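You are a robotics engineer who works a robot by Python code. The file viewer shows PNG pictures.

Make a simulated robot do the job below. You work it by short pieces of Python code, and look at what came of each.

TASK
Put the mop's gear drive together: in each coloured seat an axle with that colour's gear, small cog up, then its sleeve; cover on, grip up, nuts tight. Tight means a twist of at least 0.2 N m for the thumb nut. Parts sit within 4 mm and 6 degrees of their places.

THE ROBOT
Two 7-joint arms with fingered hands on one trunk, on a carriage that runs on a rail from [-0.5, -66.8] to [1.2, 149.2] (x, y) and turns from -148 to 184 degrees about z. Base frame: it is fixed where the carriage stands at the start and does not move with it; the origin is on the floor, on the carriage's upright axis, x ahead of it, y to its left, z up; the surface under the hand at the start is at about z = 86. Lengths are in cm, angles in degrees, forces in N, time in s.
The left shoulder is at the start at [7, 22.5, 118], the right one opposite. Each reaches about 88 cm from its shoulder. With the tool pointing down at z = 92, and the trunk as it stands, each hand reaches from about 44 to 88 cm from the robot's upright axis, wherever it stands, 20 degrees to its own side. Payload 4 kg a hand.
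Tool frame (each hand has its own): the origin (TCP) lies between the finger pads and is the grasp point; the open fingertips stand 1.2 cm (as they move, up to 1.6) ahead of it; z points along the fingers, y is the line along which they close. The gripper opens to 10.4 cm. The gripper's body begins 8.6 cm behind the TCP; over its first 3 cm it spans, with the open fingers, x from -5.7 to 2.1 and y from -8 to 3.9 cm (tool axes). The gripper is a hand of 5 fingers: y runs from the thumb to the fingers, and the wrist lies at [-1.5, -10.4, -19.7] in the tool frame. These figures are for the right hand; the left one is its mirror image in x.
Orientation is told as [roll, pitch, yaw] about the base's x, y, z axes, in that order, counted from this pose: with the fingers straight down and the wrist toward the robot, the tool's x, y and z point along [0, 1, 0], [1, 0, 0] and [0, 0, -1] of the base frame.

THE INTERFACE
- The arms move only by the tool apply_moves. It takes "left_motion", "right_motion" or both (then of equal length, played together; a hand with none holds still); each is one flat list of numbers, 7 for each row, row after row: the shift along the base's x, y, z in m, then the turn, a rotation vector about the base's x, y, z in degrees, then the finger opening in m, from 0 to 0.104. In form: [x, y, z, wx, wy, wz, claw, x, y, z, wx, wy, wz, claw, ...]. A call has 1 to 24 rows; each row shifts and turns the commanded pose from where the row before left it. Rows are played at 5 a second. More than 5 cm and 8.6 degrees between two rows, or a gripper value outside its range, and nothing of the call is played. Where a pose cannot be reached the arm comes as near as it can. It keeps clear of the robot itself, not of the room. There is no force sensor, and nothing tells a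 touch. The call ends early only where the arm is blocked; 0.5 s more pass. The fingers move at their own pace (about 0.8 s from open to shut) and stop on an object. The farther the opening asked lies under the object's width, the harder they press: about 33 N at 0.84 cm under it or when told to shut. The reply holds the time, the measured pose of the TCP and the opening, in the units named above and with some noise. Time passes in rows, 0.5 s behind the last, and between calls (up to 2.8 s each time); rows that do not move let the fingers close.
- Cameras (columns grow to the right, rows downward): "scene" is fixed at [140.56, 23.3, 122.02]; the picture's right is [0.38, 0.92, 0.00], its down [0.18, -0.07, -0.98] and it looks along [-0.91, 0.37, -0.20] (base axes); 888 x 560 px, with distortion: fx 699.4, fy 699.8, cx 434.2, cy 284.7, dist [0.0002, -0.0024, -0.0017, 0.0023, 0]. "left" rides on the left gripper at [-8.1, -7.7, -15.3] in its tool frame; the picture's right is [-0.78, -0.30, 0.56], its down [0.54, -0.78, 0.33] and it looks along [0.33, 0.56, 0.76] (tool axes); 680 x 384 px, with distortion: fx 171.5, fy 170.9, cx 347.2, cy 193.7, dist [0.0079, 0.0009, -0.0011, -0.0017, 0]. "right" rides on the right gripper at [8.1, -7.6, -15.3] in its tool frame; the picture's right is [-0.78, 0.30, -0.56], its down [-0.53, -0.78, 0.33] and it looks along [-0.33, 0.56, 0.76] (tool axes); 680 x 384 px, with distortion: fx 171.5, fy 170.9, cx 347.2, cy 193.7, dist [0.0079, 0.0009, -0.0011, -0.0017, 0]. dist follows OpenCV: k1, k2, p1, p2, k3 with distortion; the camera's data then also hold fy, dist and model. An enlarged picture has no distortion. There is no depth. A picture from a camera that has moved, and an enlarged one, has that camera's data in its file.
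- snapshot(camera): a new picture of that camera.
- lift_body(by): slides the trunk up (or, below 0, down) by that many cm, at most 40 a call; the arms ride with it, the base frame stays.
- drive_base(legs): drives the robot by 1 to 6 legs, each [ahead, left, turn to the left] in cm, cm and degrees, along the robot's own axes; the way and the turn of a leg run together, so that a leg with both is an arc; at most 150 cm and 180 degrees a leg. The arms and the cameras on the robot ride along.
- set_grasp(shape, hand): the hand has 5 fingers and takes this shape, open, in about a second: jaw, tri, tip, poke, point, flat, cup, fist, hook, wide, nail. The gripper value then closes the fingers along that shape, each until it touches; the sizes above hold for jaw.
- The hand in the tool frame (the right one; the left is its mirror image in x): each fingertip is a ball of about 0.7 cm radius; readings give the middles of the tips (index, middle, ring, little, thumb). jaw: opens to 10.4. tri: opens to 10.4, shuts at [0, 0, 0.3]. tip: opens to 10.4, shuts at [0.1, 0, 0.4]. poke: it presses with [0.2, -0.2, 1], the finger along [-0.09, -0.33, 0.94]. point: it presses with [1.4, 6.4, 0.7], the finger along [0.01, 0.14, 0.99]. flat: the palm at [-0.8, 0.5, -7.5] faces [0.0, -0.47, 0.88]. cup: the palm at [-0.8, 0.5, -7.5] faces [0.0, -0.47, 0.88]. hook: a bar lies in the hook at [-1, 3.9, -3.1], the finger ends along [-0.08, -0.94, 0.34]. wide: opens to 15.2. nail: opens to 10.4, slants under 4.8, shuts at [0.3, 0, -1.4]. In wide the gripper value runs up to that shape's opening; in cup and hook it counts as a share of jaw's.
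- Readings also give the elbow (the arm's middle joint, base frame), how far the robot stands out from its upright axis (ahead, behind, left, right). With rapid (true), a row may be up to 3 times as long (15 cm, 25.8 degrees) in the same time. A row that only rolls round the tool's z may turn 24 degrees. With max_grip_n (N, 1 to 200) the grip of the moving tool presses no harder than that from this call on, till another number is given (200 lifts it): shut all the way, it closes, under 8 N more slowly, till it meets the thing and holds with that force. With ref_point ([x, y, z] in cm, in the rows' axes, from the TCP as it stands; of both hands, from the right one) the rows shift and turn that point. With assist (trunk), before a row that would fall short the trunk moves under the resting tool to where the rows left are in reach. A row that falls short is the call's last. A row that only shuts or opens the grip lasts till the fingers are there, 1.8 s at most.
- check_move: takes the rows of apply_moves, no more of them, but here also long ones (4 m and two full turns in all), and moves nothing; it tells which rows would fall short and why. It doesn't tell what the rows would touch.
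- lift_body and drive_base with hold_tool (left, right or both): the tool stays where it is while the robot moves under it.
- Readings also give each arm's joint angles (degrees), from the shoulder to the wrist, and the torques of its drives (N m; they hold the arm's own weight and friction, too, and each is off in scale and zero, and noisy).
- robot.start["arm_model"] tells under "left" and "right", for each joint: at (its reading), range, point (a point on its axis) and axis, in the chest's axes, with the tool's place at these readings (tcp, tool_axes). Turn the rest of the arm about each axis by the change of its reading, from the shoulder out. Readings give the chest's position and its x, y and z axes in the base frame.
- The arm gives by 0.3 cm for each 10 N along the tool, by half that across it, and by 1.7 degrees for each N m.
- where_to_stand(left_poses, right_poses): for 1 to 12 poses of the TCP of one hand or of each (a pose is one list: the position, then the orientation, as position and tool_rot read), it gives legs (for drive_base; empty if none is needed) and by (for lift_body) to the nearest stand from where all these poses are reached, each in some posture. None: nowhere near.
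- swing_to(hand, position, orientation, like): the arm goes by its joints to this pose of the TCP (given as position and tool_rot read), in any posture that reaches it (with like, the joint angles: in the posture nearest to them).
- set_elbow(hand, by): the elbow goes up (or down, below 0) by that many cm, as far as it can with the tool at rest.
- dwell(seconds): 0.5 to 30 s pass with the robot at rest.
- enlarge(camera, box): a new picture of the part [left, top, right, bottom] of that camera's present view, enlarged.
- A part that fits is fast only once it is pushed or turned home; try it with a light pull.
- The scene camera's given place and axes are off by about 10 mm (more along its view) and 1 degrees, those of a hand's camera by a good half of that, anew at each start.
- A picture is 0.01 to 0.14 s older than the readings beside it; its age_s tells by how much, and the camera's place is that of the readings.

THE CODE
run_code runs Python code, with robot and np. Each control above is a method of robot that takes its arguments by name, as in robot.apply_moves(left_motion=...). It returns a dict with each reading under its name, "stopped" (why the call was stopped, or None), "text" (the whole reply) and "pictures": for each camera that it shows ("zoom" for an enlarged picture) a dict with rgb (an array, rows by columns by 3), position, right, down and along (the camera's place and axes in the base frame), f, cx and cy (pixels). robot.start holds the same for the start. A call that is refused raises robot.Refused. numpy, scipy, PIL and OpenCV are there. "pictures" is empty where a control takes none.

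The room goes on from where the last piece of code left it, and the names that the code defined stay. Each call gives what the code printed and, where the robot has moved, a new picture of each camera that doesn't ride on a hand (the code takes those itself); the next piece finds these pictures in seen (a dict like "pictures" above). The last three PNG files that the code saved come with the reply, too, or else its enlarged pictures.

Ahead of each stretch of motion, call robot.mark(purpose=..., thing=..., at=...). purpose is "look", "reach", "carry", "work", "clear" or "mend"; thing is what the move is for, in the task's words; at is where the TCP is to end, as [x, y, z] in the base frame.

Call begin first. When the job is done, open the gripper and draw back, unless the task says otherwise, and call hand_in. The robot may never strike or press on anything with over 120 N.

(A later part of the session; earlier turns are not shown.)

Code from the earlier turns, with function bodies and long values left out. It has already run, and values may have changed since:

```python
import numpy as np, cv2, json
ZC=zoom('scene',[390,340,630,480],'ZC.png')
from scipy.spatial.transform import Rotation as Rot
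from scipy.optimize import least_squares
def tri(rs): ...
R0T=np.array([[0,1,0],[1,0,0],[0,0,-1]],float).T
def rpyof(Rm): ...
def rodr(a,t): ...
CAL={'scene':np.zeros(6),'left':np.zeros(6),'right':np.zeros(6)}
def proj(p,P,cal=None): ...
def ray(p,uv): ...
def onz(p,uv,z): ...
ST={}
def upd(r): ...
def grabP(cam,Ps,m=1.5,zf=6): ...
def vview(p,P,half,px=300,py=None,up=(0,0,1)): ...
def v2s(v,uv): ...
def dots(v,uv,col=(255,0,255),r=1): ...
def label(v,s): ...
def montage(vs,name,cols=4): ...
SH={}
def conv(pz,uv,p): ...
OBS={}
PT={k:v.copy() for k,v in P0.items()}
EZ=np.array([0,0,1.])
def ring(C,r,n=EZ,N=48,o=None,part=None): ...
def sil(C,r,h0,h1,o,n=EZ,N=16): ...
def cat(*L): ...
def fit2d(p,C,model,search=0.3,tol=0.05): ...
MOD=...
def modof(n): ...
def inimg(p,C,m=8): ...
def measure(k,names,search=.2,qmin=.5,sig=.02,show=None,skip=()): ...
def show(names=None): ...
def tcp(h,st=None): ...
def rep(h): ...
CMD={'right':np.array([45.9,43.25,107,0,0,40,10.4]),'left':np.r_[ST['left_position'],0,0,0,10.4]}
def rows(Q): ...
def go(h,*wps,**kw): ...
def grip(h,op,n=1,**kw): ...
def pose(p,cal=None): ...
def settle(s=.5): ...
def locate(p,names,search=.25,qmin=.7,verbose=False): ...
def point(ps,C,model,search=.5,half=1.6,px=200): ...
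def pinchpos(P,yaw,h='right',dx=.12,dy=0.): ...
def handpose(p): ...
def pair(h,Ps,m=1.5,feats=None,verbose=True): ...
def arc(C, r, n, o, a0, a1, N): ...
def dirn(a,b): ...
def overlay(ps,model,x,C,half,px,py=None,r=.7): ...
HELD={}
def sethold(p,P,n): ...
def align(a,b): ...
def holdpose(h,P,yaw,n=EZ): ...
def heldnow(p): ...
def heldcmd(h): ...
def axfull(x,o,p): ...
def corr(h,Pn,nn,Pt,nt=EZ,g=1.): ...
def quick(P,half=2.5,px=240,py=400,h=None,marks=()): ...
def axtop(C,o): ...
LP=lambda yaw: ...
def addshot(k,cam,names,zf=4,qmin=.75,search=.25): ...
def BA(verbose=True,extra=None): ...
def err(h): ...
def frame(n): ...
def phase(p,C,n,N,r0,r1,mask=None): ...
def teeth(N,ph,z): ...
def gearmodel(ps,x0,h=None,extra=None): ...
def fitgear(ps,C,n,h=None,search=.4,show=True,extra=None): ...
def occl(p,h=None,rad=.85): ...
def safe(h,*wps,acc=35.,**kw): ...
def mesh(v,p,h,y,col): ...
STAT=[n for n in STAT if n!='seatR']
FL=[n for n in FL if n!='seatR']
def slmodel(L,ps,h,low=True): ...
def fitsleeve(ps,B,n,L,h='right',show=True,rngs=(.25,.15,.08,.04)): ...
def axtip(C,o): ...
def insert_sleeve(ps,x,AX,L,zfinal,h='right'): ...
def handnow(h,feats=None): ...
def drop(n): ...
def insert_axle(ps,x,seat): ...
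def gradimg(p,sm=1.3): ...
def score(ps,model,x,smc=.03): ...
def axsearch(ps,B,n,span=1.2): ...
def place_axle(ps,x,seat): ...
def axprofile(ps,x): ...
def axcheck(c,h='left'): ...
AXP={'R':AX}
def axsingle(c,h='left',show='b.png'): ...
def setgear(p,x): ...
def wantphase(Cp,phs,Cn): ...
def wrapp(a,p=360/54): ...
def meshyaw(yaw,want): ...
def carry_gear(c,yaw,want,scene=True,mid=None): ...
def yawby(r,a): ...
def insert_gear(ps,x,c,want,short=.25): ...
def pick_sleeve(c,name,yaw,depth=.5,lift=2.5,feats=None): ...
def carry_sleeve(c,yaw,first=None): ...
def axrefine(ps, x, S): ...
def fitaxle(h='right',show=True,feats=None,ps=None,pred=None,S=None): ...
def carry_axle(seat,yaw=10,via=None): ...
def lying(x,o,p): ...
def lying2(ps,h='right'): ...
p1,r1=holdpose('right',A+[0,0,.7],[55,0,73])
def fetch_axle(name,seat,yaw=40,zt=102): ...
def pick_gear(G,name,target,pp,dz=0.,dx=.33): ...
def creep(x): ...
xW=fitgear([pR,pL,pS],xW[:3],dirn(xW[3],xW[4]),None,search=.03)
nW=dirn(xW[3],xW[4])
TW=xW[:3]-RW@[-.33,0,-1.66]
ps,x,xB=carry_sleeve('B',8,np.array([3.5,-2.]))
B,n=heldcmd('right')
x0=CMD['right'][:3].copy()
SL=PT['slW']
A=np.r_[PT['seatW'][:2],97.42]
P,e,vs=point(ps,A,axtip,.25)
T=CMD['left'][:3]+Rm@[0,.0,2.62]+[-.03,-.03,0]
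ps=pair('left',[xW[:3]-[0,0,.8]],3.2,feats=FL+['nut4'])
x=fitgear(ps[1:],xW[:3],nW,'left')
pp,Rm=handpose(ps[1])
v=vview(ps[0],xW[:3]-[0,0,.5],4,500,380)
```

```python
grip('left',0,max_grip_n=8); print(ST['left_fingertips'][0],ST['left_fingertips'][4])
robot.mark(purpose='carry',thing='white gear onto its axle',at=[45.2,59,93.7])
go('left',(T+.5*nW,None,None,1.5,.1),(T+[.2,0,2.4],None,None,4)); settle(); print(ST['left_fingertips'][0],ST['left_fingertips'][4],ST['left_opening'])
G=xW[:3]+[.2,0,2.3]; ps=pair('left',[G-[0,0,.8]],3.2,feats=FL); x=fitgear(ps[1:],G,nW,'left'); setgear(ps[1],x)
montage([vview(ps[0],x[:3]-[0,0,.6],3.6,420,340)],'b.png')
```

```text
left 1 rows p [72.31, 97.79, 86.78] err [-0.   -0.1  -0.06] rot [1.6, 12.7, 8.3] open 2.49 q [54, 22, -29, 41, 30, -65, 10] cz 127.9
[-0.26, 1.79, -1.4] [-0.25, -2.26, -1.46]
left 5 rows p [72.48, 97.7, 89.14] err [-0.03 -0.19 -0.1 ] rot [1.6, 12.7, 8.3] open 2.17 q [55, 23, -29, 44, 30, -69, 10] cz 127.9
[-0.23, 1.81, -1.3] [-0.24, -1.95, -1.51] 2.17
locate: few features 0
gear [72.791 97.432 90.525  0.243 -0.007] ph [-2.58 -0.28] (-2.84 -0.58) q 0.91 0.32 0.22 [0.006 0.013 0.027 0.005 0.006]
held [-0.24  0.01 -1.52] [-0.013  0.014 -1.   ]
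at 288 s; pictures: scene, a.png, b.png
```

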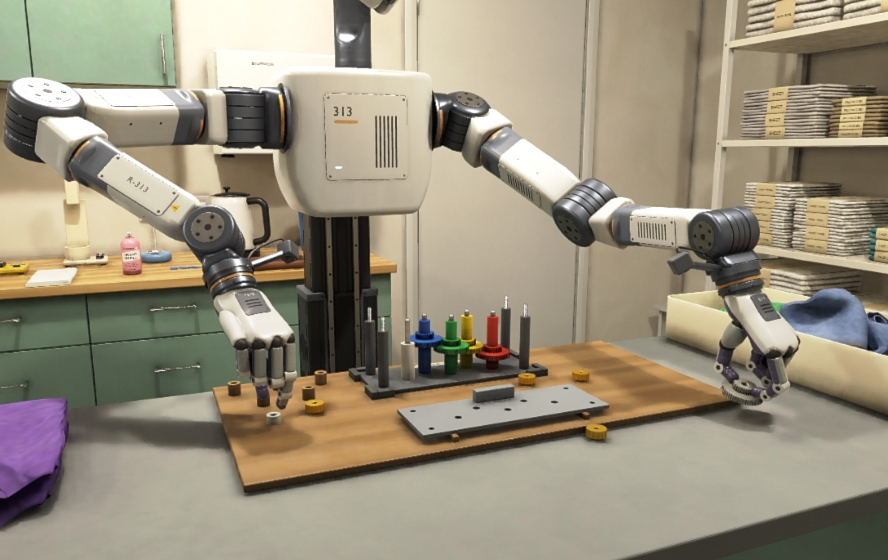

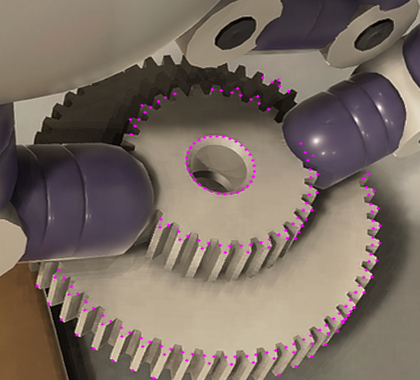

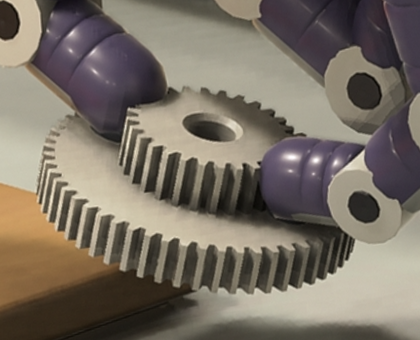

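```python
creep(x)
upd(robot.lift_body(by=8.5,hold_tool='right')); CMD['left'][2]+=8.5; print(err('left'),err('right'),ST['left_opening'],ST['chest position'])
assert ST['left_opening']>1.8
want=wantphase(xB[:2],np.degrees(xB[5]),PT['seatW'][:2]); print(want)
ps,x=carry_gear('W',-19,want,scene=True,mid=np.array([-4,-5.]))
```

```text
locate: few features 0
gear [72.794 97.431 90.524  0.245 -0.007] ph [-2.6  -0.26] (-2.86 -0.56) q 0.91 0.32 0.22 [0.006 0.014 0.028 0.005 0.006]
held [-0.24  0.02 -1.52] [-0.015  0.015 -1.   ]
[-0.14  -0.114 -0.274] [ 0.066 -0.072 -0.08 ] 2.17 [0.54, 62.9, 136.02]
4.494771107813856
yaw -20.5
left 20 rows p [45.05, 58.82, 98.18] err [-0.11 -0.06 -0.01] rot [-0.9, -0.9, -20.4] open 2.14 q [24, 12, -56, 113, 4, -85, 40] cz 136.1
[-0.23, 1.81, -1.3] [-0.09, -1.98, -1.44] 2.14
locate 7 d [-0.09  0.01  0.04] [-0.01 -0.04  0.  ] res 0.011
pred [44.942 58.593 99.617] [0.002 0.002 1.   ]
gear [44.96  58.626 99.597 -0.01  -0.004] ph [5.72 2.66] (5.65 2.67) q 0.90 0.36 0.26 [0.004 0.004 0.005 0.003 0.002]
off [-0.12 -0.05] phase error -1.84
at 295 s; pictures: scene, a.png
```

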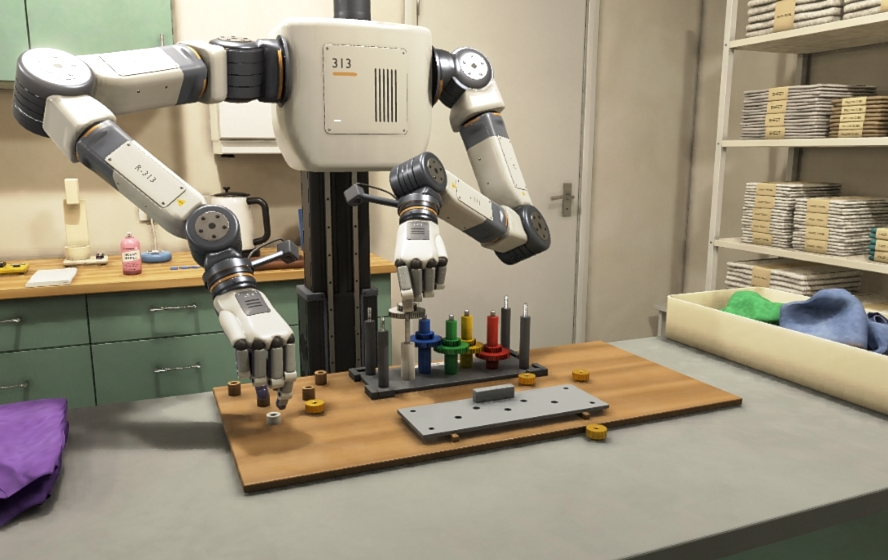

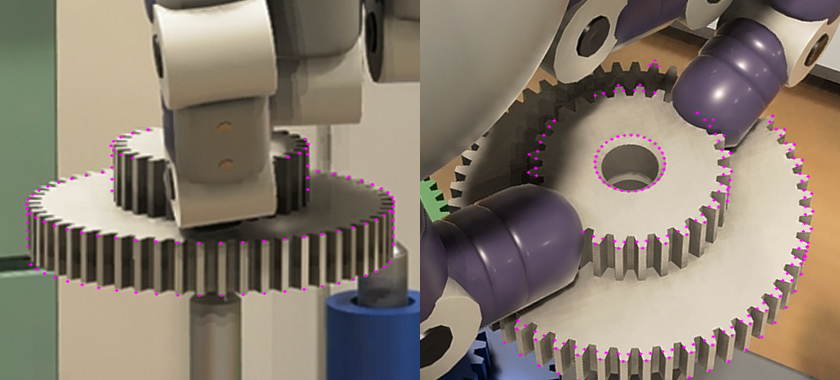

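```python
A=AXP['W']; setgear(ps[1],x); n=dirn(x[3],x[4]); pe=wrapp(np.degrees(x[6])-want)
p2,r2=corr('left',x[:3],n,A+[0,0,1.7+.3],g=.6); r2=yawby(r2,-pe)
go('left',(p2,r2,None,2,.1),(p2-[0,0,2.8],None,None,2.5))
C,n=heldcmd('left'); ps=pair('left',[C-[0,0,1.2]],3.2,feats=FL); C,n=heldnow(ps[1]); x=fitgear(ps,C,n,'left',search=.08)
pe=wrapp(np.degrees(x[6])-want); print('slip',(x[:3]-C).round(2),'phase error',round(pe,2),'err',err('left').round(2))
assert x[2]<96.95 and np.hypot(x[3],x[4])<.04
dz=x[2]-95.29-.15; p3=CMD['left'][:3]-[0,0,dz]; r3=yawby(CMD['left'][3:6],-pe if abs(pe)>.3 else 0)
go('left',(p3+[0,0,dz-.35],r3,None,1.5,.05),(p3,None,None,1.5))
C,n=heldcmd('left'); ps=pair('left',[C-[0,0,1.2]],4.5,feats=FL); C,n=heldnow(ps[1]); x=fitgear(ps,C,n,'left',search=.08)
print('slip',(x[:3]-C).round(2),'above its seat',round(x[2]-95.29,2),'phase error',round(wrapp(np.degrees(x[6])-want),2))
```

```text
held [-0.2   0.02 -1.5 ] [-0.024  0.007 -1.   ]
left 8 rows p [45.25, 58.83, 95.07] err [-0.02 -0.1  -0.13] rot [-0.8, -0.4, -18.7] open 2.14 q [22, 12, -56, 109, 1, -82, 42] cz 136.1
locate 7 d [0.14 0.03 0.  ] [0.   0.02 0.07] res 0.014
gear [45.143 58.639 96.651  0.002 -0.004] ph [-5.37 -2.12] (-5.43 -2.13) q 0.87 0.34 0.26 [0.005 0.004 0.006 0.003 0.002]
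slip [ 0. -0. -0.] phase error 0.05 err [-0.02 -0.1  -0.13]
left 5 rows p [45.06, 58.91, 93.84] err [-0.21 -0.02 -0.15] rot [-0.8, -0.4, -18.7] open 2.14 q [21, 12, -56, 108, 1, -80, 42] cz 136.1
locate 4 d [ 0.05  0.08 -0.  ] [0.01 0.11 0.01] res 0.007
gear [45.124 58.648 95.481 -0.008 -0.002] ph [-5.4  -2.32] (-5.55 -2.30) q 0.83 0.30 0.26 [0.005 0.004 0.006 0.003 0.003]
slip [ 0.    0.   -0.01] above its seat 0.19 phase error -0.15
at 298 s; pictures: scene, a.png
```

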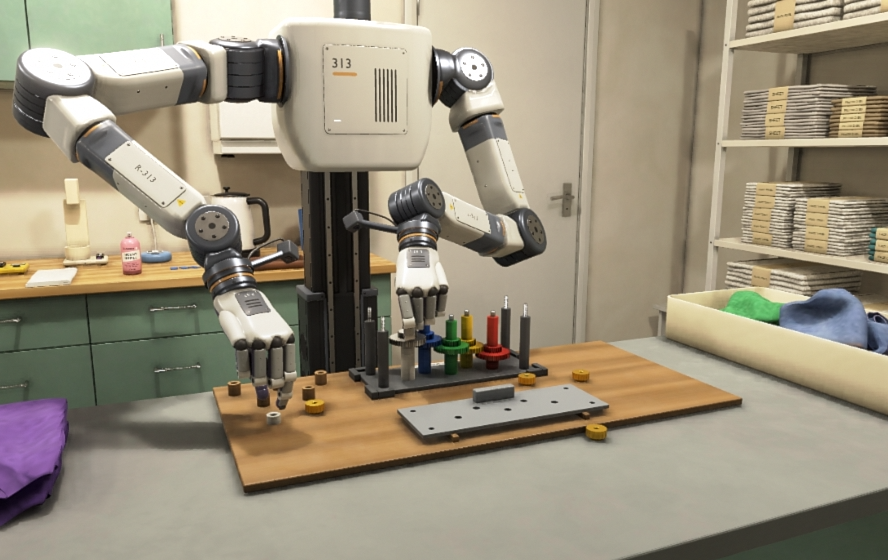

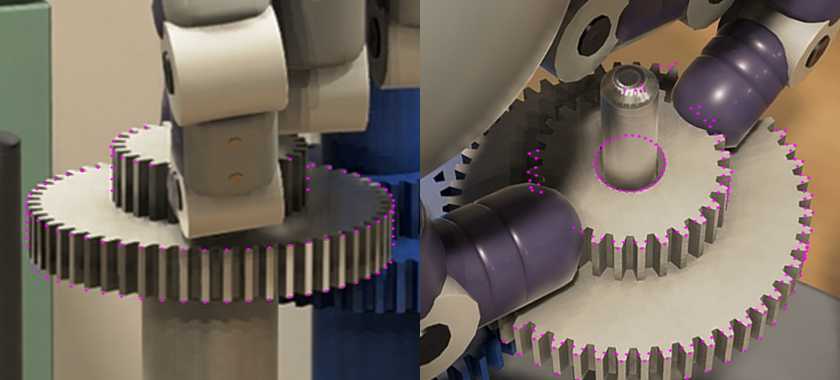

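```python
robot.mark(purpose='clear',thing='white gear',at=[45.2,59,101])
grip('left',3.6,quiet=True)
x0=CMD['left'].copy(); N3=PT['nut3']
robot.mark(purpose='reach',thing='thumb nut',at=[N3[0],N3[1],88.5])
safe('left',(x0[:3]+[.05,.1,7],None,None,12,1.2),((53.5,85,101),-25,4.2,22,4),((54,87.5,94),-25,4.2,14))
FR3=STAT+['nut1']
ps,x=pick_sleeve('W','white',20,depth=-.12,feats=FR3)
```

```text
left 14 rows p [54.0, 87.44, 93.97] err [ 0.   -0.06 -0.03] rot [-0.1, 0.1, -25.1] open 4.21 q [18, 45, -32, 102, 43, -56, 8] cz 136.1
locate 7 d [0.02 0.02 0.01] [-0.07  0.02  0.01] res 0.005
right 3 rows p [52.96, 36.82, 88.37] err [ 0.11 -0.13 -0.06] rot [0.1, 0.0, 20.0] open 2.81 q [69, 56, -114, 97, 25, -27, 68] cz 136.1
right 1 rows p [53.0, 36.87, 88.49] err [ 0.15 -0.08  0.06] rot [0.1, 0.0, 20.0] open 1.09 q [69, 56, -114, 98, 25, -27, 68] cz 136.1
[0.08, 1.3, 0.37] [-0.04, -1.43, 0.26]
right 4 rows p [52.94, 36.94, 90.88] err [ 0.09 -0.01 -0.05] rot [0.0, -0.1, 20.0] open 1.09 q [73, 57, -114, 101, 28, -28, 65] cz 136.1
locate 6 d [-0.    0.02 -0.06] [-0.04  0.07  0.02] res 0.003
sleeve [53.057 36.975 89.636  0.008  0.001] 0.82 [0.009 0.007 0.005 0.008 0.008]
held [0.04 0.14 1.21] [ 0.002  0.008 -1.   ]
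at 307 s; pictures: scene, a.png
```

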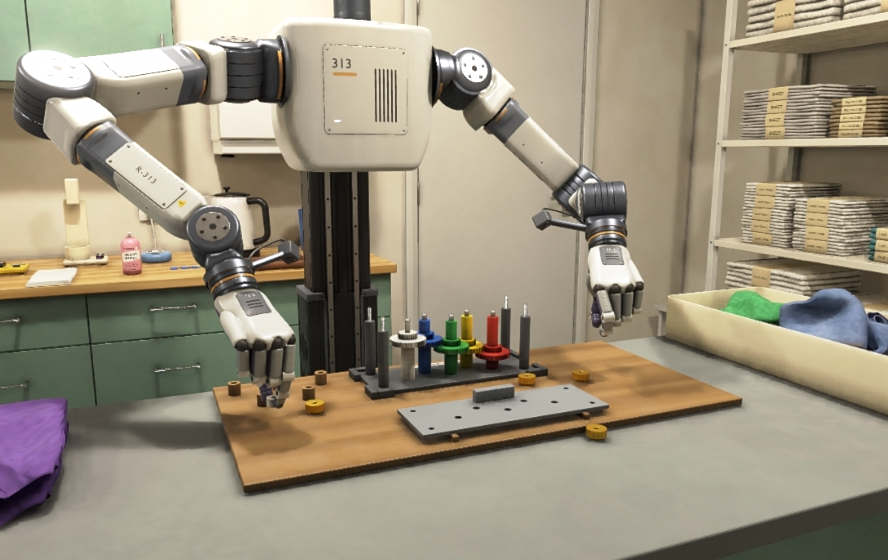

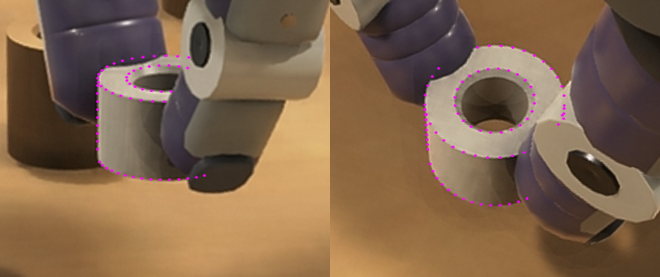

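```python
ps,x,xWs=carry_sleeve('W',14,np.array([-1.5,3.]))
```

```text
right 11 rows p [44.98, 58.54, 99.17] err [ 0.03 -0.06 -0.05] rot [0.0, -0.4, 13.9] open 1.09 q [75, 32, -108, 122, 25, -73, 92] cz 136.3
1.09
locate 10 d [-0.17  0.09 -0.01] [-0.07 -0.05 -0.07] res 0.008
pred [45.025 58.575 97.942] [0.001 0.004 1.   ]
sleeve [45.027 58.571 97.938  0.002  0.005] 0.81 [0.01  0.008 0.005 0.009 0.008]
gear [45.086 58.703 95.293 -0.002 -0.001] ph [-5.06 -1.86] (-5.37 -1.88) q 0.78 0.42 0.44 [0.004 0.003 0.004 0.003 0.003]
off [-0.05 -0.11] gear above seat -0.007
at 310 s; pictures: scene, a.png
```

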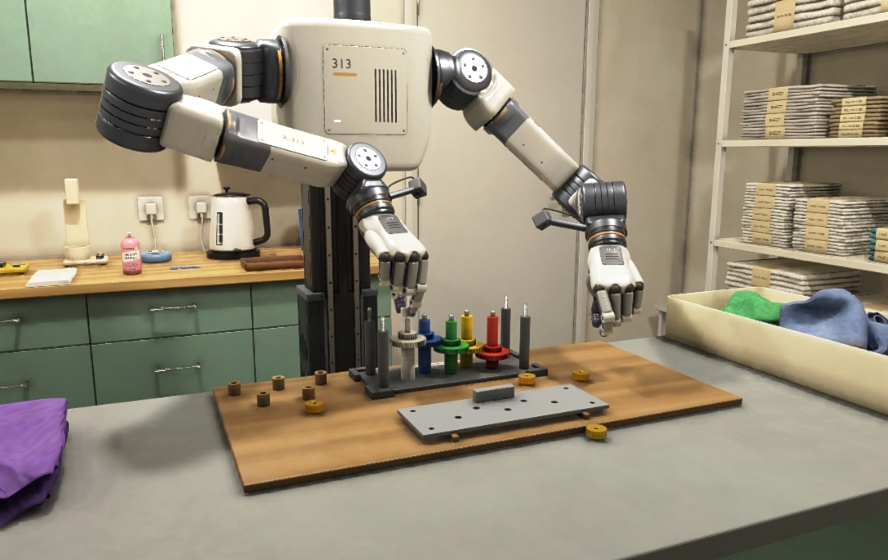

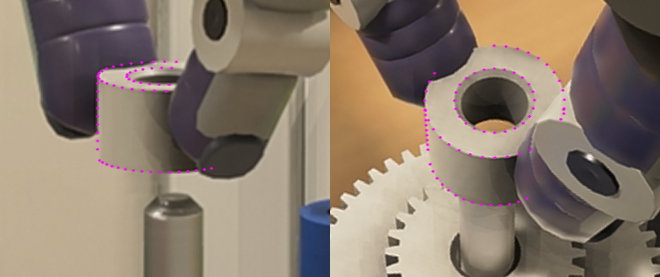

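```python
AXP['W']=np.array([45.085,58.69,97.41])
insert_sleeve(ps,x,AXP['W'],1.1,95.34)
robot.mark(purpose='clear',thing='white sleeve',at=[45,58.6,101])
grip('right',2.9,quiet=True)
Cg=np.array([59.2,65.8,89.5]); pS=grabP('scene',[Cg],4)
GV=[pS,SH['R1'],SH['R2'],SH['L1']]
montage([vview(p,Cg,3.8,520,330) for p in GV],'a.png',2)
```

```text
held [0.04 0.14 1.22] [ 0.003  0.01  -1.   ]
right 5 rows p [45.1, 58.6, 97.51] err [ 0.1  -0.11 -0.18] rot [0.4, -0.7, 14.1] open 1.09 q [73, 32, -110, 120, 23, -71, 93] cz 136.4
locate 11 d [-0.11  0.03  0.08] [-0.15 -0.01 -0.04] res 0.012
sleeve [45.093 58.729 96.444 -0.003 -0.007] 0.74 [0.01  0.009 0.005 0.009 0.009]
slip [-0.    0.    0.01]
right 2 rows p [45.06, 58.57, 96.4] err [ 0.06 -0.14 -0.14] rot [0.4, -0.7, 14.0] open 1.10 q [72, 32, -110, 119, 21, -70, 94] cz 136.4
[45.198 58.654 95.186]
at 314 s; pictures: scene, a.png
```

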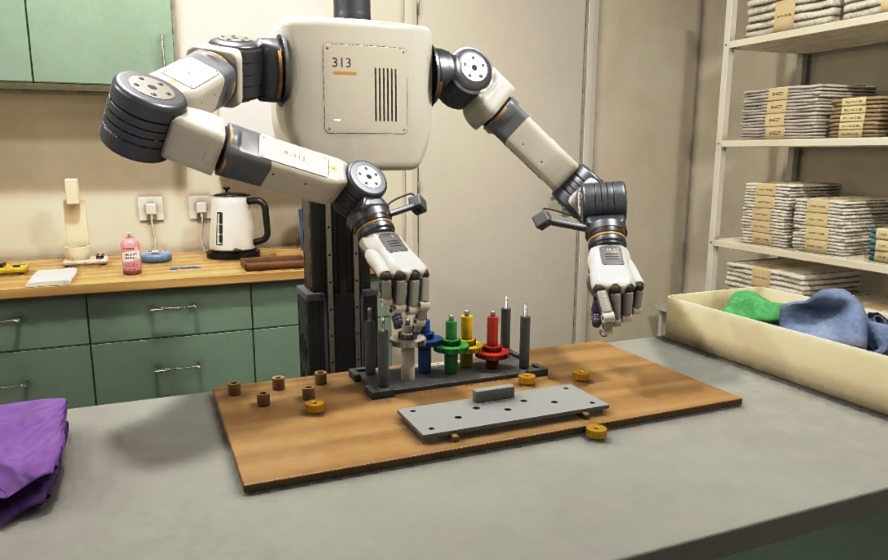

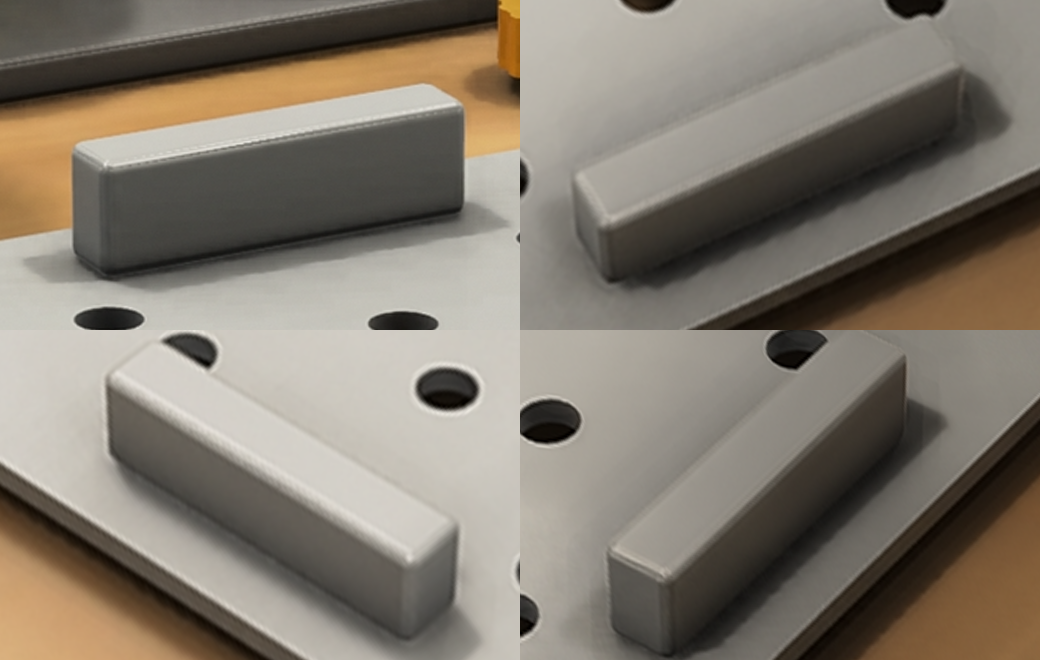

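```python
VV=[vview(p,Cg,3.8,520,330) for p in GV]
def mt(lst): 
    P,e=tri([ray(GV[i],v2s(VV[i],(u-520*(i%2),v-330*(i//2)))) for i,u,v in lst]); return P.round(2),np.round(e,2)
print('near-right top',mt([(0,74,144),(1,963,65),(2,412,560),(3,906,353)]))
print('near-left top',mt([(0,430,84),(1,608,218),(2,107,376),(3,668,575)]))
print('far-right top',mt([(0,106,164),(2,458,524)]))
print('far-left top',mt([(0,464,103),(1,573,176),(3,608,550)]))
print('foot',mt([(1,610,282),(2,110,458),(3,672,656)]))
show([n for n in PT if n.startswith(('cv','stud','post'))])
nS=SH['S0']
for uv in[(27,279),(123,374),(811,262),(667,184)]: print(onz(nS,conv(ZC,uv,nS),88.48).round(2))
print(onz(nS,conv(ZC,(123,374),nS),88.48),tri([ray(nS,conv(ZC,(123,387),nS)),(onz(nS,conv(ZC,(123,374),nS),88.48),EZ)])[0])
```

```text
near-right top (array([59.03, 62.85, 90.25]), array([0.01, 0.01, 0.02, 0.02]))
near-left top (array([59.09, 68.65, 90.25]), array([0.05, 0.07, 0.04, 0.03]))
far-right top (array([60.05, 62.84, 90.24]), array([0.03, 0.03]))
far-left top (array([60.05, 68.73, 90.23]), array([0.01, 0.03, 0.02]))
foot (array([59.05, 68.65, 88.57]), array([0.05, 0.04, 0.02]))
cvB [61.51 62.16 88.5 ] | cvFL [65.84 77.52 88.51] | cvFR [65.69 53.94 88.5 ] | cvG [63.61 65.75 88.5 ] | cvNL [59.44 77.56 88.51] | cvNR [59.3  53.98 88.5 ] | cvR [63.65 72.94 88.5 ] | cvW [63.57 58.55 88.5 ] | cvY [61.55 69.36 88.5 ] | postFL [47.35 77.63 96.48] | postFR [47.19 54.04 96.48] | postNL [40.95 77.68 96.47] | postNR [40.8  54.08 96.44] | studFL [47.37 77.64 98.53] | studFR [47.17 54.02 98.63] | studNL [40.96 77.68 98.54] | studNR [41.   53.92 97.83]
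[57.97 52.28 88.48]
[67.2  52.23 88.48]
[67.46 79.12 88.48]
[58.06 79.22 88.48]
[67.2  52.23 88.48] [67.2   52.229 88.032]
at 314 s; pictures: none, as the robot has not moved
```

```python
x0=CMD['right'][:3].copy(); oriC=[0,-10,-.4]; TC=np.array([59.53,65.76,89.9])
robot.mark(purpose='reach',thing='cover, by its grip',at=TC.tolist())
safe('right',(x0+[0,0,4.6],None,None,12,2),((TC[0]-2,TC[1]-1,101),[0,-8,0],5,22,4),(TC+[0,0,5],oriC,7,14))
upd(robot.set_grasp(shape='tri',hand='right')); CMD['right'][6]=10.4
safe('right',(TC+[0,0,2.6],oriC,2.8,4)); settle(); settle()
pp,Rm=handnow('right'); print(pp,rpyof(Rm),ST['right_fingertips'],ST['right_opening'])
pS=grabP('scene',[[45,58.7,94],[45,73,94]],4.5)
montage([vview(pS,[44,65.9,93.2],13,1300,620)],'a.png')
```

```text
right 9 rows p [59.5, 65.57, 95.06] err [-0.03 -0.19  0.16] rot [-0.2, -9.9, -0.3] open 7.00 q [70, 12, -106, 86, 20, -70, 99] cz 136.4
right 4 rows p [59.67, 65.61, 92.51] err [ 0.14 -0.15  0.01] rot [0.0, -9.9, -0.3] open 3.23 q [67, 11, -106, 83, 18, -68, 100] cz 136.4
locate 7 d [ 0.13 -0.01 -0.1 ] [ 0.02 -0.03  0.04] res 0.004
[59.504 65.667 92.494] [-0.073 -9.834 -0.33 ] [[0.8, 2.08, 0.54], [-0.92, 2.12, 0.41], [-2.5, -0.67, -5.49], [-3.63, -0.78, -6.23], [-0.05, -2.22, 0.27]] 2.91
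at 320 s; pictures: scene, a.png
```

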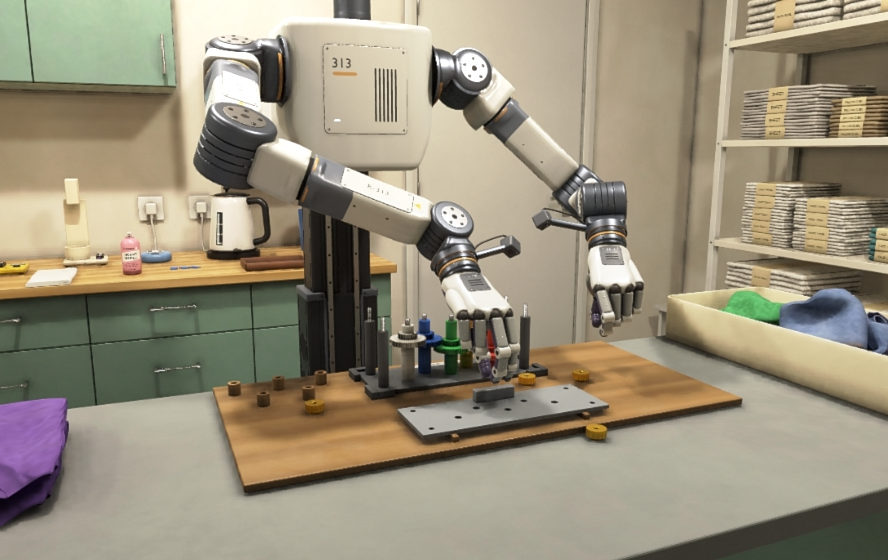

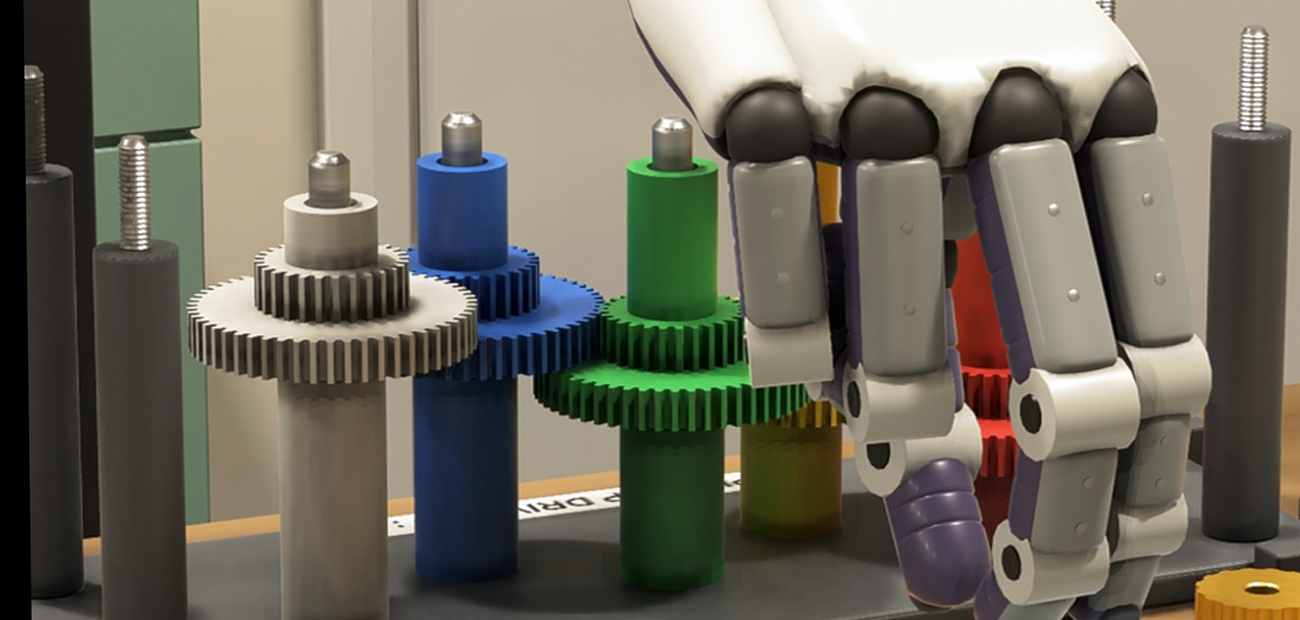

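```python
MOD['hold']=lambda C,o:cat(ring(C,.9),sil(C,.9,-.1,-1.2,o,N=6))
MOD['ax']=lambda C,o:cat(sil(C,.4,-.25,-.8,o,N=6),ring(C,.2,N=16),arc(C-.2*EZ,.4,EZ,o,90,270,14),ring(C-1.0*EZ,.9,N=40),sil(C,.9,-1.1,-1.9,o,N=6))
_modof=modof
def modof(n): return MOD['hold'] if n.startswith('hold') else _modof(n)
for c in 'RYGBW': PT['ax'+c]=AXP[c].copy(); PT['ax'+c][2]=97.41
for i,k in enumerate(['ax1','ax2','ax3','ax4','ax5']): PT['hold%d'%(i+1)]=np.r_[PT[k][:2],89.2]
for c in('NR','FR'): PT['stud'+c]=PT['post'+c]+[0,0,2.02]
for k in list(OBS):
    if k[1] in('studNR','studFR','axR') or (k[0]=='S0' and k[1].startswith('stud')): OBS.pop(k)
NEW=['ax'+c for c in 'RYGBW']+['hold%d'%i for i in range(1,6)]+['post'+c for c in('NL','NR','FL','FR')]+['nut1','nut2','nut3','nut4']
v=addshot('S2','scene',NEW,6,.6); v+=addshot('L3','left',NEW+[n for n in STAT if n.startswith('cv')],5,.62); v+=addshot('R5','right',NEW+[n for n in STAT if n.startswith('cv')],5,.62)
for k in('R2','R4','L0','R1'): v+=measure(k,['hold%d'%i for i in range(1,6)],.25,.75)
montage(v,'a.png',13); sd=BA(); show([n for n in NEW if n in sd]); print([n for n in NEW if n not in sd])
```

```text
scene [-0.69  0.11 -0.3 ] [0.48 0.58 0.09]; left [-0.48 -0.32 -0.29] [ 0.06 -0.   -0.55]; right [ 0.02  0.14 -0.95] [ 0.7   0.38 -0.13]; 
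med 0.005 []
dev {'L0': (0.11, 0.05), 'L1': (0.05, 0.09), 'L2': (0.04, 0.04), 'L3': (0.13, 0.05), 'Lt1': (0.02, 0.01), 'R0': (0.06, 0.05), 'R1': (0.06, 0.07), 'R2': (0.1, 0.12), 'R3': (0.13, 0.04), 'R4': (0.12, 0.04), 'R5': (0.11, 0.04)}
hold1 [39.86 33.62 89.  ] | hold2 [45.87 36.78 89.  ] | hold3 [39.9  40.01 89.  ] | hold4 [45.91 43.17 89.01] | hold5 [39.94 46.41 89.01] | nut1 [51.4  42.74 88.6 ] | nut2 [52.4  75.22 88.61] | nut3 [54.06 83.8  88.61] | nut4 [71.18 74.42 87.4 ] | postFL [47.33 77.64 96.48] | postFR [47.17 54.05 96.48] | postNL [40.93 77.68 96.48] | postNR [40.78 54.09 96.47]
['axR', 'axY', 'axG', 'axB', 'axW']
at 320 s; pictures: a.png
```

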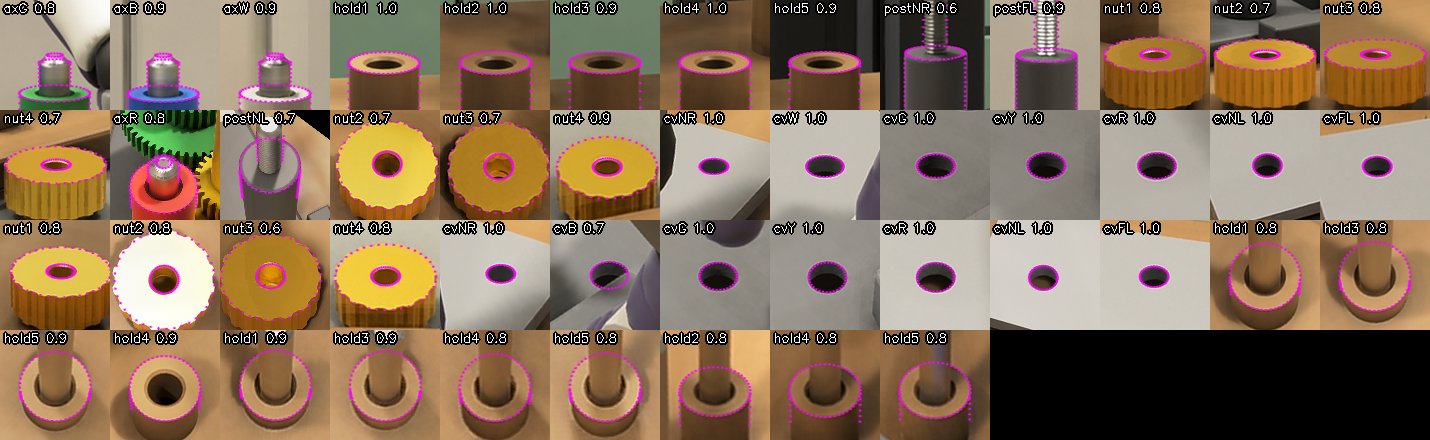

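```python
CVN=['cvNL','cvNR','cvFL','cvFR','cvR','cvY','cvG','cvB','cvW']
C0v=np.mean([PT[n] for n in CVN[:4]],0); yaw0=-np.arctan2(*((PT['cvNL']+PT['cvFL']-PT['cvNR']-PT['cvFR'])[:2]))
Rz=lambda a:rodr(EZ,a)
CVL={n:(Rz(-yaw0)@(PT[n]-C0v))*[1,1,0] for n in CVN}; print(C0v,np.degrees(yaw0),{n:CVL[n][:2].round(3).tolist() for n in CVN})
HC=np.mean([PT['post'+c] for c in('NL','NR','FL','FR')],0); yawH=-np.arctan2(*((PT['postNL']+PT['postFL']-PT['postNR']-PT['postFR'])[:2])); print(HC,np.degrees(yawH))
for c in 'RYGBW': print(c,(Rz(-yawH)@(AXP[c]-HC))[:2].round(2),end=' ')
def covermodel(h='right'):
    sel={}
    def m(x,o,p):
        Rc=Rot.from_rotvec(x[3:6]).as_matrix(); n=Rc[:,2]
        P,T=cat(*[ring(x[:3]+Rc@CVL[k],.363 if i<4 else .475,n,24) for i,k in enumerate(CVN)])
        if id(p) not in sel:
            ok=occl(p,h,.9)(P); u=proj(p,P); H,W=p['rgb'].shape[:2]; ok&=(u[:,0]>5)&(u[:,0]<W-5)&(u[:,1]>5)&(u[:,1]<H-5)&((P-o)@pose(p)[1][:,2]>1); sel[id(p)]=ok
        return P[sel[id(p)]],T[sel[id(p)]]
    return m
for n in CVN: drop(n)
STAT=['post'+c for c in('NL','NR','FL','FR')]+['hold%d'%i for i in range(1,6)]+['nut1','nut2','nut3','nut4']; FL=list(STAT)
T=CMD['right'][:3]+.7*(TC+[0,0,2.6]-pp); T[2]=TC[2]
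go('right',(T,None,None,4))
grip('right',0,max_grip_n=28); print(ST['right_fingertips'])
robot.mark(purpose='carry',thing='cover onto the posts',at=[41.05,65.87,98.4])
go('right',(T+[0,0,2.2],None,None,2.5)); settle(); print(ST['right_fingertips'],ST['right_opening'])
pS=grabP('scene',[C0v+[0,-13,1],C0v+[0,13,1]],4.5)
montage([vview(pS,C0v+[0,0,1.5],15,1300,520)],'a.png')
```

```text
[62.539 65.765 88.511] -0.35106298671016184 {'cvNL': [-3.198, 11.791], 'cvNR': [-3.198, -11.793], 'cvFL': [3.198, 11.793], 'cvFR': [3.198, -11.79], 'cvR': [1.039, 7.195], 'cvY': [-1.039, 3.598], 'cvG': [1.04, 0.002], 'cvB': [-1.036, -3.598], 'cvW': [1.042, -7.194]}
[44.05  65.867 96.478] -0.3847319544377127
R [1.1 7.2] Y [-0.97  3.59] G [1.09 0.01] B [-1.   -3.56] W [ 1.08 -7.17] right 4 rows p [59.6, 65.77, 89.84] err [ 0.05 -0.06 -0.06] rot [-0.2, -10.0, -0.4] open 2.91 q [65, 10, -107, 78, 16, -65, 101] cz 136.3
right 1 rows p [59.6, 65.77, 89.89] err [ 0.05 -0.06 -0.01] rot [-0.1, -10.0, -0.4] open 1.08 q [65, 10, -107, 78, 16, -65, 101] cz 136.3
[[0.93, 0.81, 0.36], [-0.9, 0.85, 0.39], [-2.49, -0.67, -5.57], [-3.63, -0.78, -6.23], [-0.04, -1.99, 0.32]]
right 5 rows p [59.65, 65.79, 92.07] err [ 0.1  -0.04 -0.03] rot [-0.1, -9.7, -0.4] open 0.21 q [67, 11, -107, 82, 18, -67, 100] cz 136.2
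[[0.88, 0.55, 0.27], [-0.83, 0.44, 0.41], [-2.55, -0.42, -6.62], [-3.74, -0.57, -7.18], [0.15, -1.58, 0.24]] 0.17
at 325 s; pictures: scene, a.png
```

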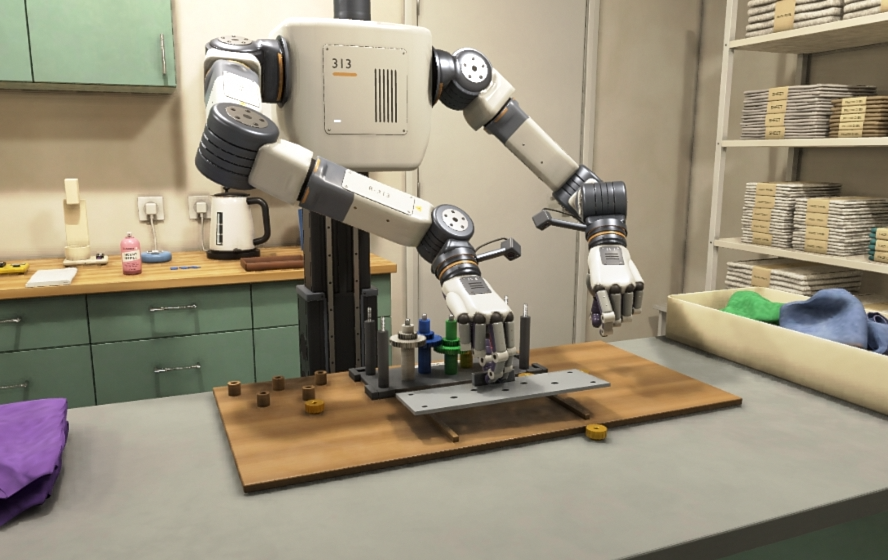

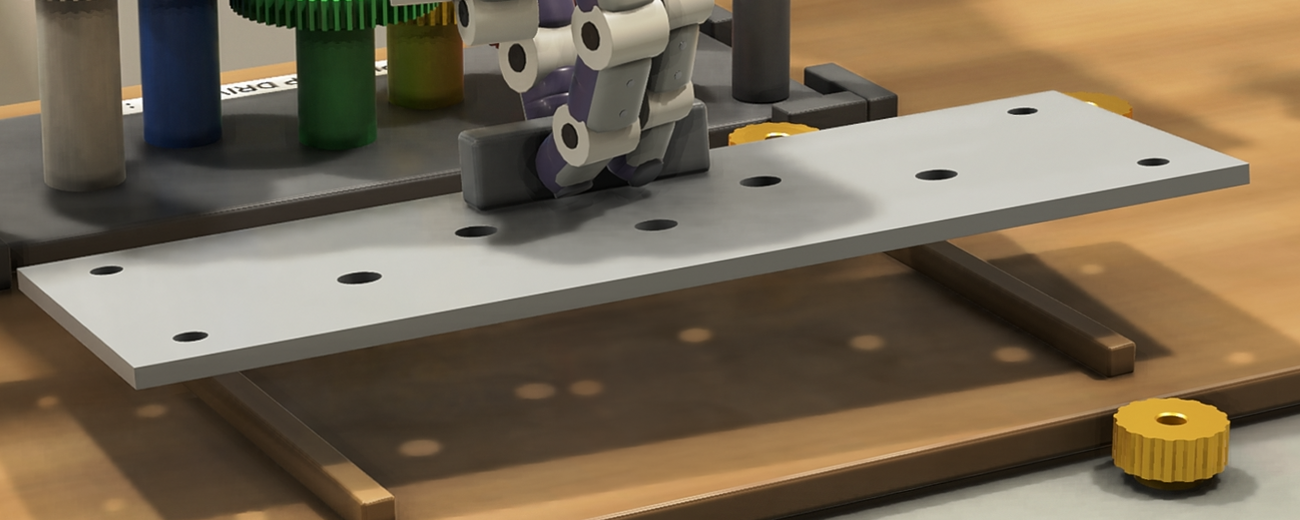

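```python
v=vview(pS,C0v+[0,0,1.5],15,1300,520)
cl=dict(cvNR=(106,270),cvFR=(190,336),cvW=(359,278),cvB=(476,231),cvG=(656,225),cvY=(760,181),cvR=(936,174),cvNL=(1022,111),cvFL=(1153,162))
def cvpts(x): Rc=Rot.from_rotvec(x[3:6]).as_matrix(); return {k:x[:3]+Rc@CVL[k] for k in CVN}
x0=np.r_[C0v+[-.5,0,2.4],0,-.05,yaw0]
s=least_squares(lambda x:np.r_[np.concatenate([proj(pS,cvpts(x)[k])-v2s(v,cl[k]) for k in cl]),(x-x0)*[2,2,2,0,0,0]],x0); xc=s.x; print(xc,np.degrees(xc[3:]))
def coverviews(xc,cams=('scene','right','left')):
    P=list(cvpts(xc).values()); ps=[]
    for c in cams:
        p=grabP(c,P,1.2,6 if c=='scene' else 5)
        if c!='scene':
            w=grabP(c,[PT[n] for n in STAT],1.2,3.5); locate(w,STAT,verbose=True); p['d']=w['d']
        ps.append(p)
    return ps
def fitcover(ps,xc,search=.35,free=True,show=True):
    # each hole is found by itself, then one rigid pose (and small shifts of the hand cameras) is fitted to all
    x=xc.copy()
    for it,sr in enumerate((search,.08)):
        P=cvpts(x); n=Rot.from_rotvec(x[3:6]).as_matrix()[:,2]; ob=[]; vs=[]
        for i,p in enumerate(ps):
            for j,k in enumerate(CVN):
                if not inimg(p,P[k],15): continue
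                uv,q,pts=fit2d(p,P[k],lambda C,o:ring(C,.363 if j<4 else .475,n,32),sr)
                if q>.8: ob.append((i,k,uv)); vs.append(label(dots(vview(p,P[k],1.,90),pts,r=.5),p['cam'][0]+k[2:]))
        d0=[p.get('d',np.zeros(6)).copy() for p in ps]
        def res(z):
            P=cvpts(z[:6]); out=[]; PO=[pose(p,{p['cam']:CAL[p['cam']]+d0[i]+z[6+6*i:12+6*i]}) for i,p in enumerate(ps)]
            for i,k,uv in ob:
                p=ps[i]; o,Rc=PO[i]; d=np.array([(uv[0]-p['cx'])/p['f'],(uv[1]-p['cy'])/p['f'],1]); out.append(np.cross((P[k]-o)@Rc,d/np.linalg.norm(d))/.015)
            sg=np.concatenate([[.003]*3+[.00003]*3 if p['cam']=='scene' else ([.03]*3+[.0007]*3 if np.any(d0[i]) else [.08]*3+[.002]*3) for i,p in enumerate(ps)])
            return np.r_[np.concatenate(out),z[6:]/sg,(z[:6]-xc)/np.array([1,1,1,.1,.1,.1])]
        s=least_squares(res,np.r_[x,np.zeros(6*len(ps))],loss='cauchy',f_scale=2,x_scale='jac'); x=s.x[:6]
        for i,p in enumerate(ps):
            if p['cam']!='scene': p['d']=d0[i]+s.x[6+6*i:12+6*i]
    sdv=np.sqrt(np.diag(np.linalg.inv(s.jac.T@s.jac)))[:6]; e=np.linalg.norm(s.fun[:3*len(ob)].reshape(-1,3),axis=1)*.015
    print('cover',x[:3].round(3),'rot',np.degrees(x[3:]).round(2),'n',[sum(o[0]==i for o in ob) for i in range(len(ps))],'res med %.3f max %.3f'%(np.median(e),e.max()),'sd',sdv[:3].round(3),np.degrees(sdv[3:]).round(2))
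    if show: montage(vs,'a.png',12)
    return x
ps=coverviews(xc); xc=fitcover(ps,xc)
def setcover(p,x):
    pp,Rm=handpose(p); HELD['cover']=(Rm.T@(x[:3]-pp),Rm.T@Rot.from_rotvec(x[3:]).as_matrix()); print('in hand',HELD['cover'][0].round(3),Rot.from_matrix(R0T@HELD['cover'][1]).as_rotvec(degrees=True).round(2))
setcover(ps[1],xc)
montage([vview(grabP('right',[tcp('right')[0]],3),tcp('right')[0],3,420)],'b.png')
```

```text
[62.178 65.653 91.005  0.028 -0.096 -0.093] [ 1.621 -5.521 -5.337]
locate: few features 1
locate 3 d [-0.07  0.06  0.13] [ 0.06 -0.05 -0.  ] res 0.012
cover [62.197 65.648 91.011] rot [ 1.6  -5.52 -5.3 ] n [9, 5, 5] res med 0.002 max 0.007 sd [0.02  0.012 0.01 ] [0.03 0.11 0.04]
in hand [-0.032  2.415  1.498] [ 1.32  4.37 -5.1 ]
at 325 s; pictures: a.png, b.png
```

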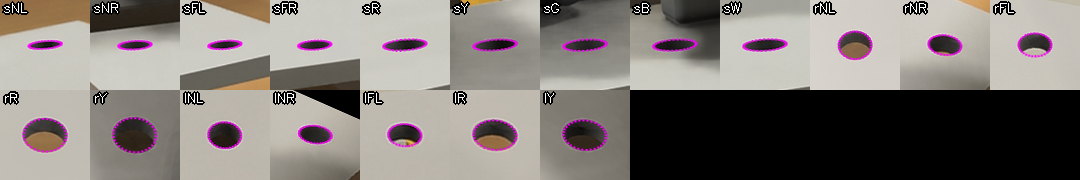

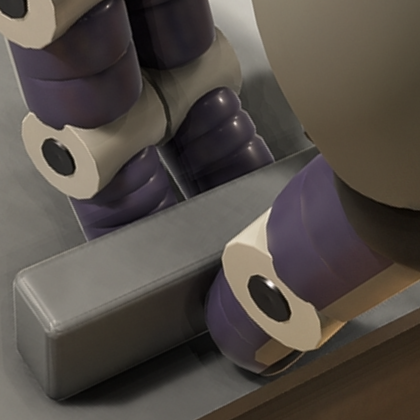

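```python
settle(1.0); old=HELD['cover']; ps=coverviews(xc); xc=fitcover(ps,xc,.15,show=False); setcover(ps[1],xc)
assert np.degrees(Rot.from_matrix(old[1].T@HELD['cover'][1]).magnitude())<.5
def coverpose(P,Rc):
    t,M=HELD['cover']; Rm=Rc@M.T; return np.array(P,float)-Rm@t,rpyof(Rm)
def covernow():
    pp,Rm=tcp('right'); t,M=HELD['cover']; return np.r_[pp+Rm@t,Rot.from_matrix(Rm@M).as_rotvec()]
HC=np.array([44.06,65.87,96.48]); RH=Rz(yawH)
p1,r1=coverpose([HC[0],HC[1],99.7],RH); print(p1,r1); x0=CMD['right'].copy()
safe('right',((x0[0]-1,x0[1],p1[2]+1.6),r1,None,10,3.5),((p1[0],p1[1],p1[2]+1.6),r1,None,12,1.2),(p1,r1,None,4),acc=16); settle(); print(ST['right_fingertips'])
xc=covernow(); ps=coverviews(xc); xc=fitcover(ps,xc); setcover(ps[1],xc); print('off',(xc[:2]-HC[:2]).round(3),np.degrees(xc[5]-yawH).round(2))
montage([vview(ps[0],[44,65.9,98],15,1300,400)],'b.png')
```

```text
locate: few features 2
locate 3 d [-0.07  0.06  0.12] [ 0.05 -0.05 -0.01] res 0.009
cover [62.213 65.587 90.969] rot [ 0.44 -4.96 -5.07] n [9, 5, 5] res med 0.003 max 0.009 sd [0.02  0.012 0.01 ] [0.03 0.11 0.04]
in hand [-0.096  2.427  1.537] [ 0.17  4.94 -4.77]
Traceback (most recent call last):
  File "code110", line 3, in <module>
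    assert np.degrees(Rot.from_matrix(old[1].T@HELD['cover'][1]).magnitude())<.5
           ^^^^^^^^^^^^^^^^^^^^^^^^^^^^^^^^^^^^^^^^^^^^^^^^^^^^^^^^^^^^^^^^^^^^^
AssertionError
at 326 s; pictures: scene, 1611_zoom.png, 1612_zoom.png, 1613_zoom.png
```

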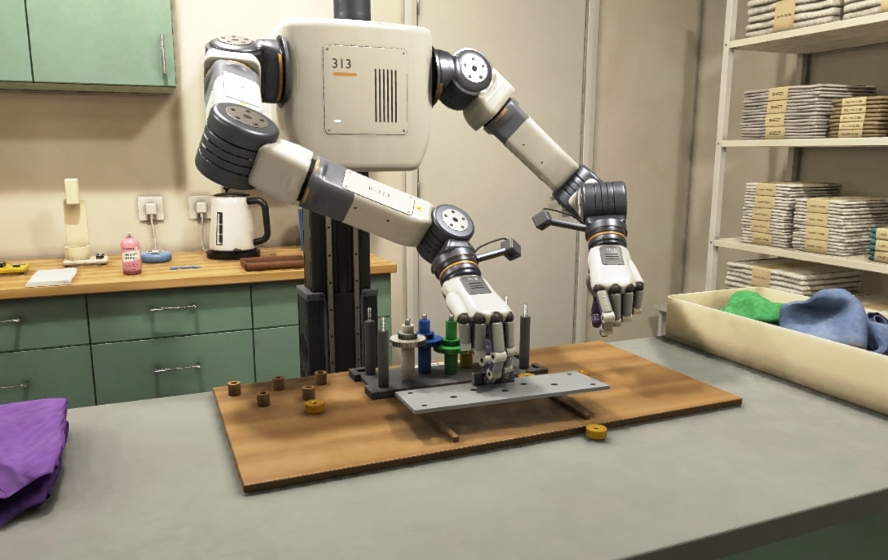

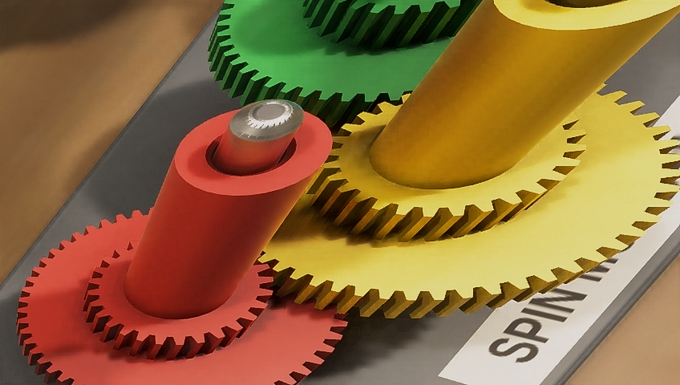

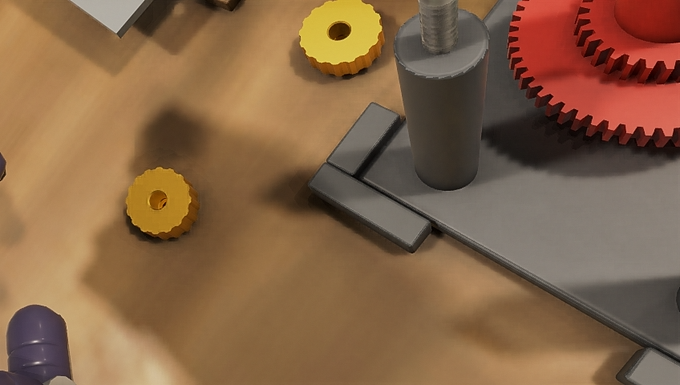

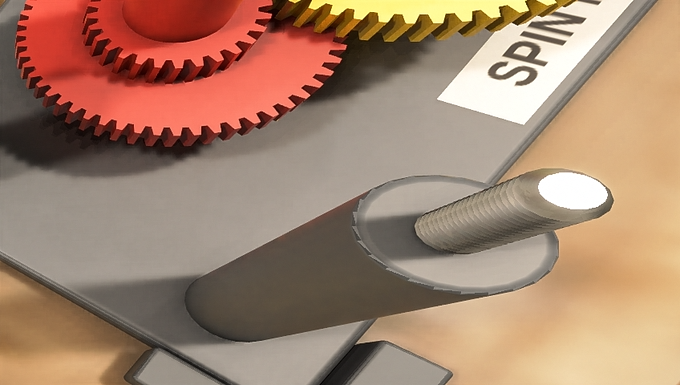

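```python
for i in range(4):
    settle(1.5); ps=coverviews(xc,('scene',)); xc=fitcover(ps,xc,.3,show=(i==3)); print(ST['time_s'],[ST['right_fingertips'][j] for j in(0,1,4)],ST['right_opening'])
```

```text
cover [62.226 65.699 90.909] rot [-0.58 -3.99 -0.22] n [9] res med 0.002 max 0.014 sd [0.09  0.049 0.036] [0.05 0.13 0.11]
327.3 [[0.91, 0.44, 0.38], [-0.96, 0.51, 0.33], [-0.11, -1.62, 0.3]] 0.16
cover [62.217 65.709 90.903] rot [-0.6  -3.92 -0.05] n [9] res med 0.003 max 0.015 sd [0.091 0.049 0.037] [0.05 0.13 0.11]
328.8 [[0.91, 0.44, 0.38], [-0.96, 0.51, 0.33], [-0.11, -1.62, 0.3]] 0.16
cover [62.22  65.794 90.908] rot [-0.47 -3.95  1.16] n [9] res med 0.001 max 0.013 sd [0.094 0.051 0.038] [0.05 0.13 0.11]
330.3 [[0.91, 0.44, 0.38], [-0.75, 0.55, 0.45], [-0.01, -1.59, 0.31]] 0.12
cover [62.218 65.663 90.904] rot [-1.31 -3.89 -0.87] n [9] res med 0.002 max 0.017 sd [0.09  0.049 0.036] [0.05 0.13 0.11]
331.8 [[0.82, 0.49, 0.41], [-0.75, 0.55, 0.45], [-0.01, -1.59, 0.31]] 0.2
at 332 s; pictures: scene, a.png
```

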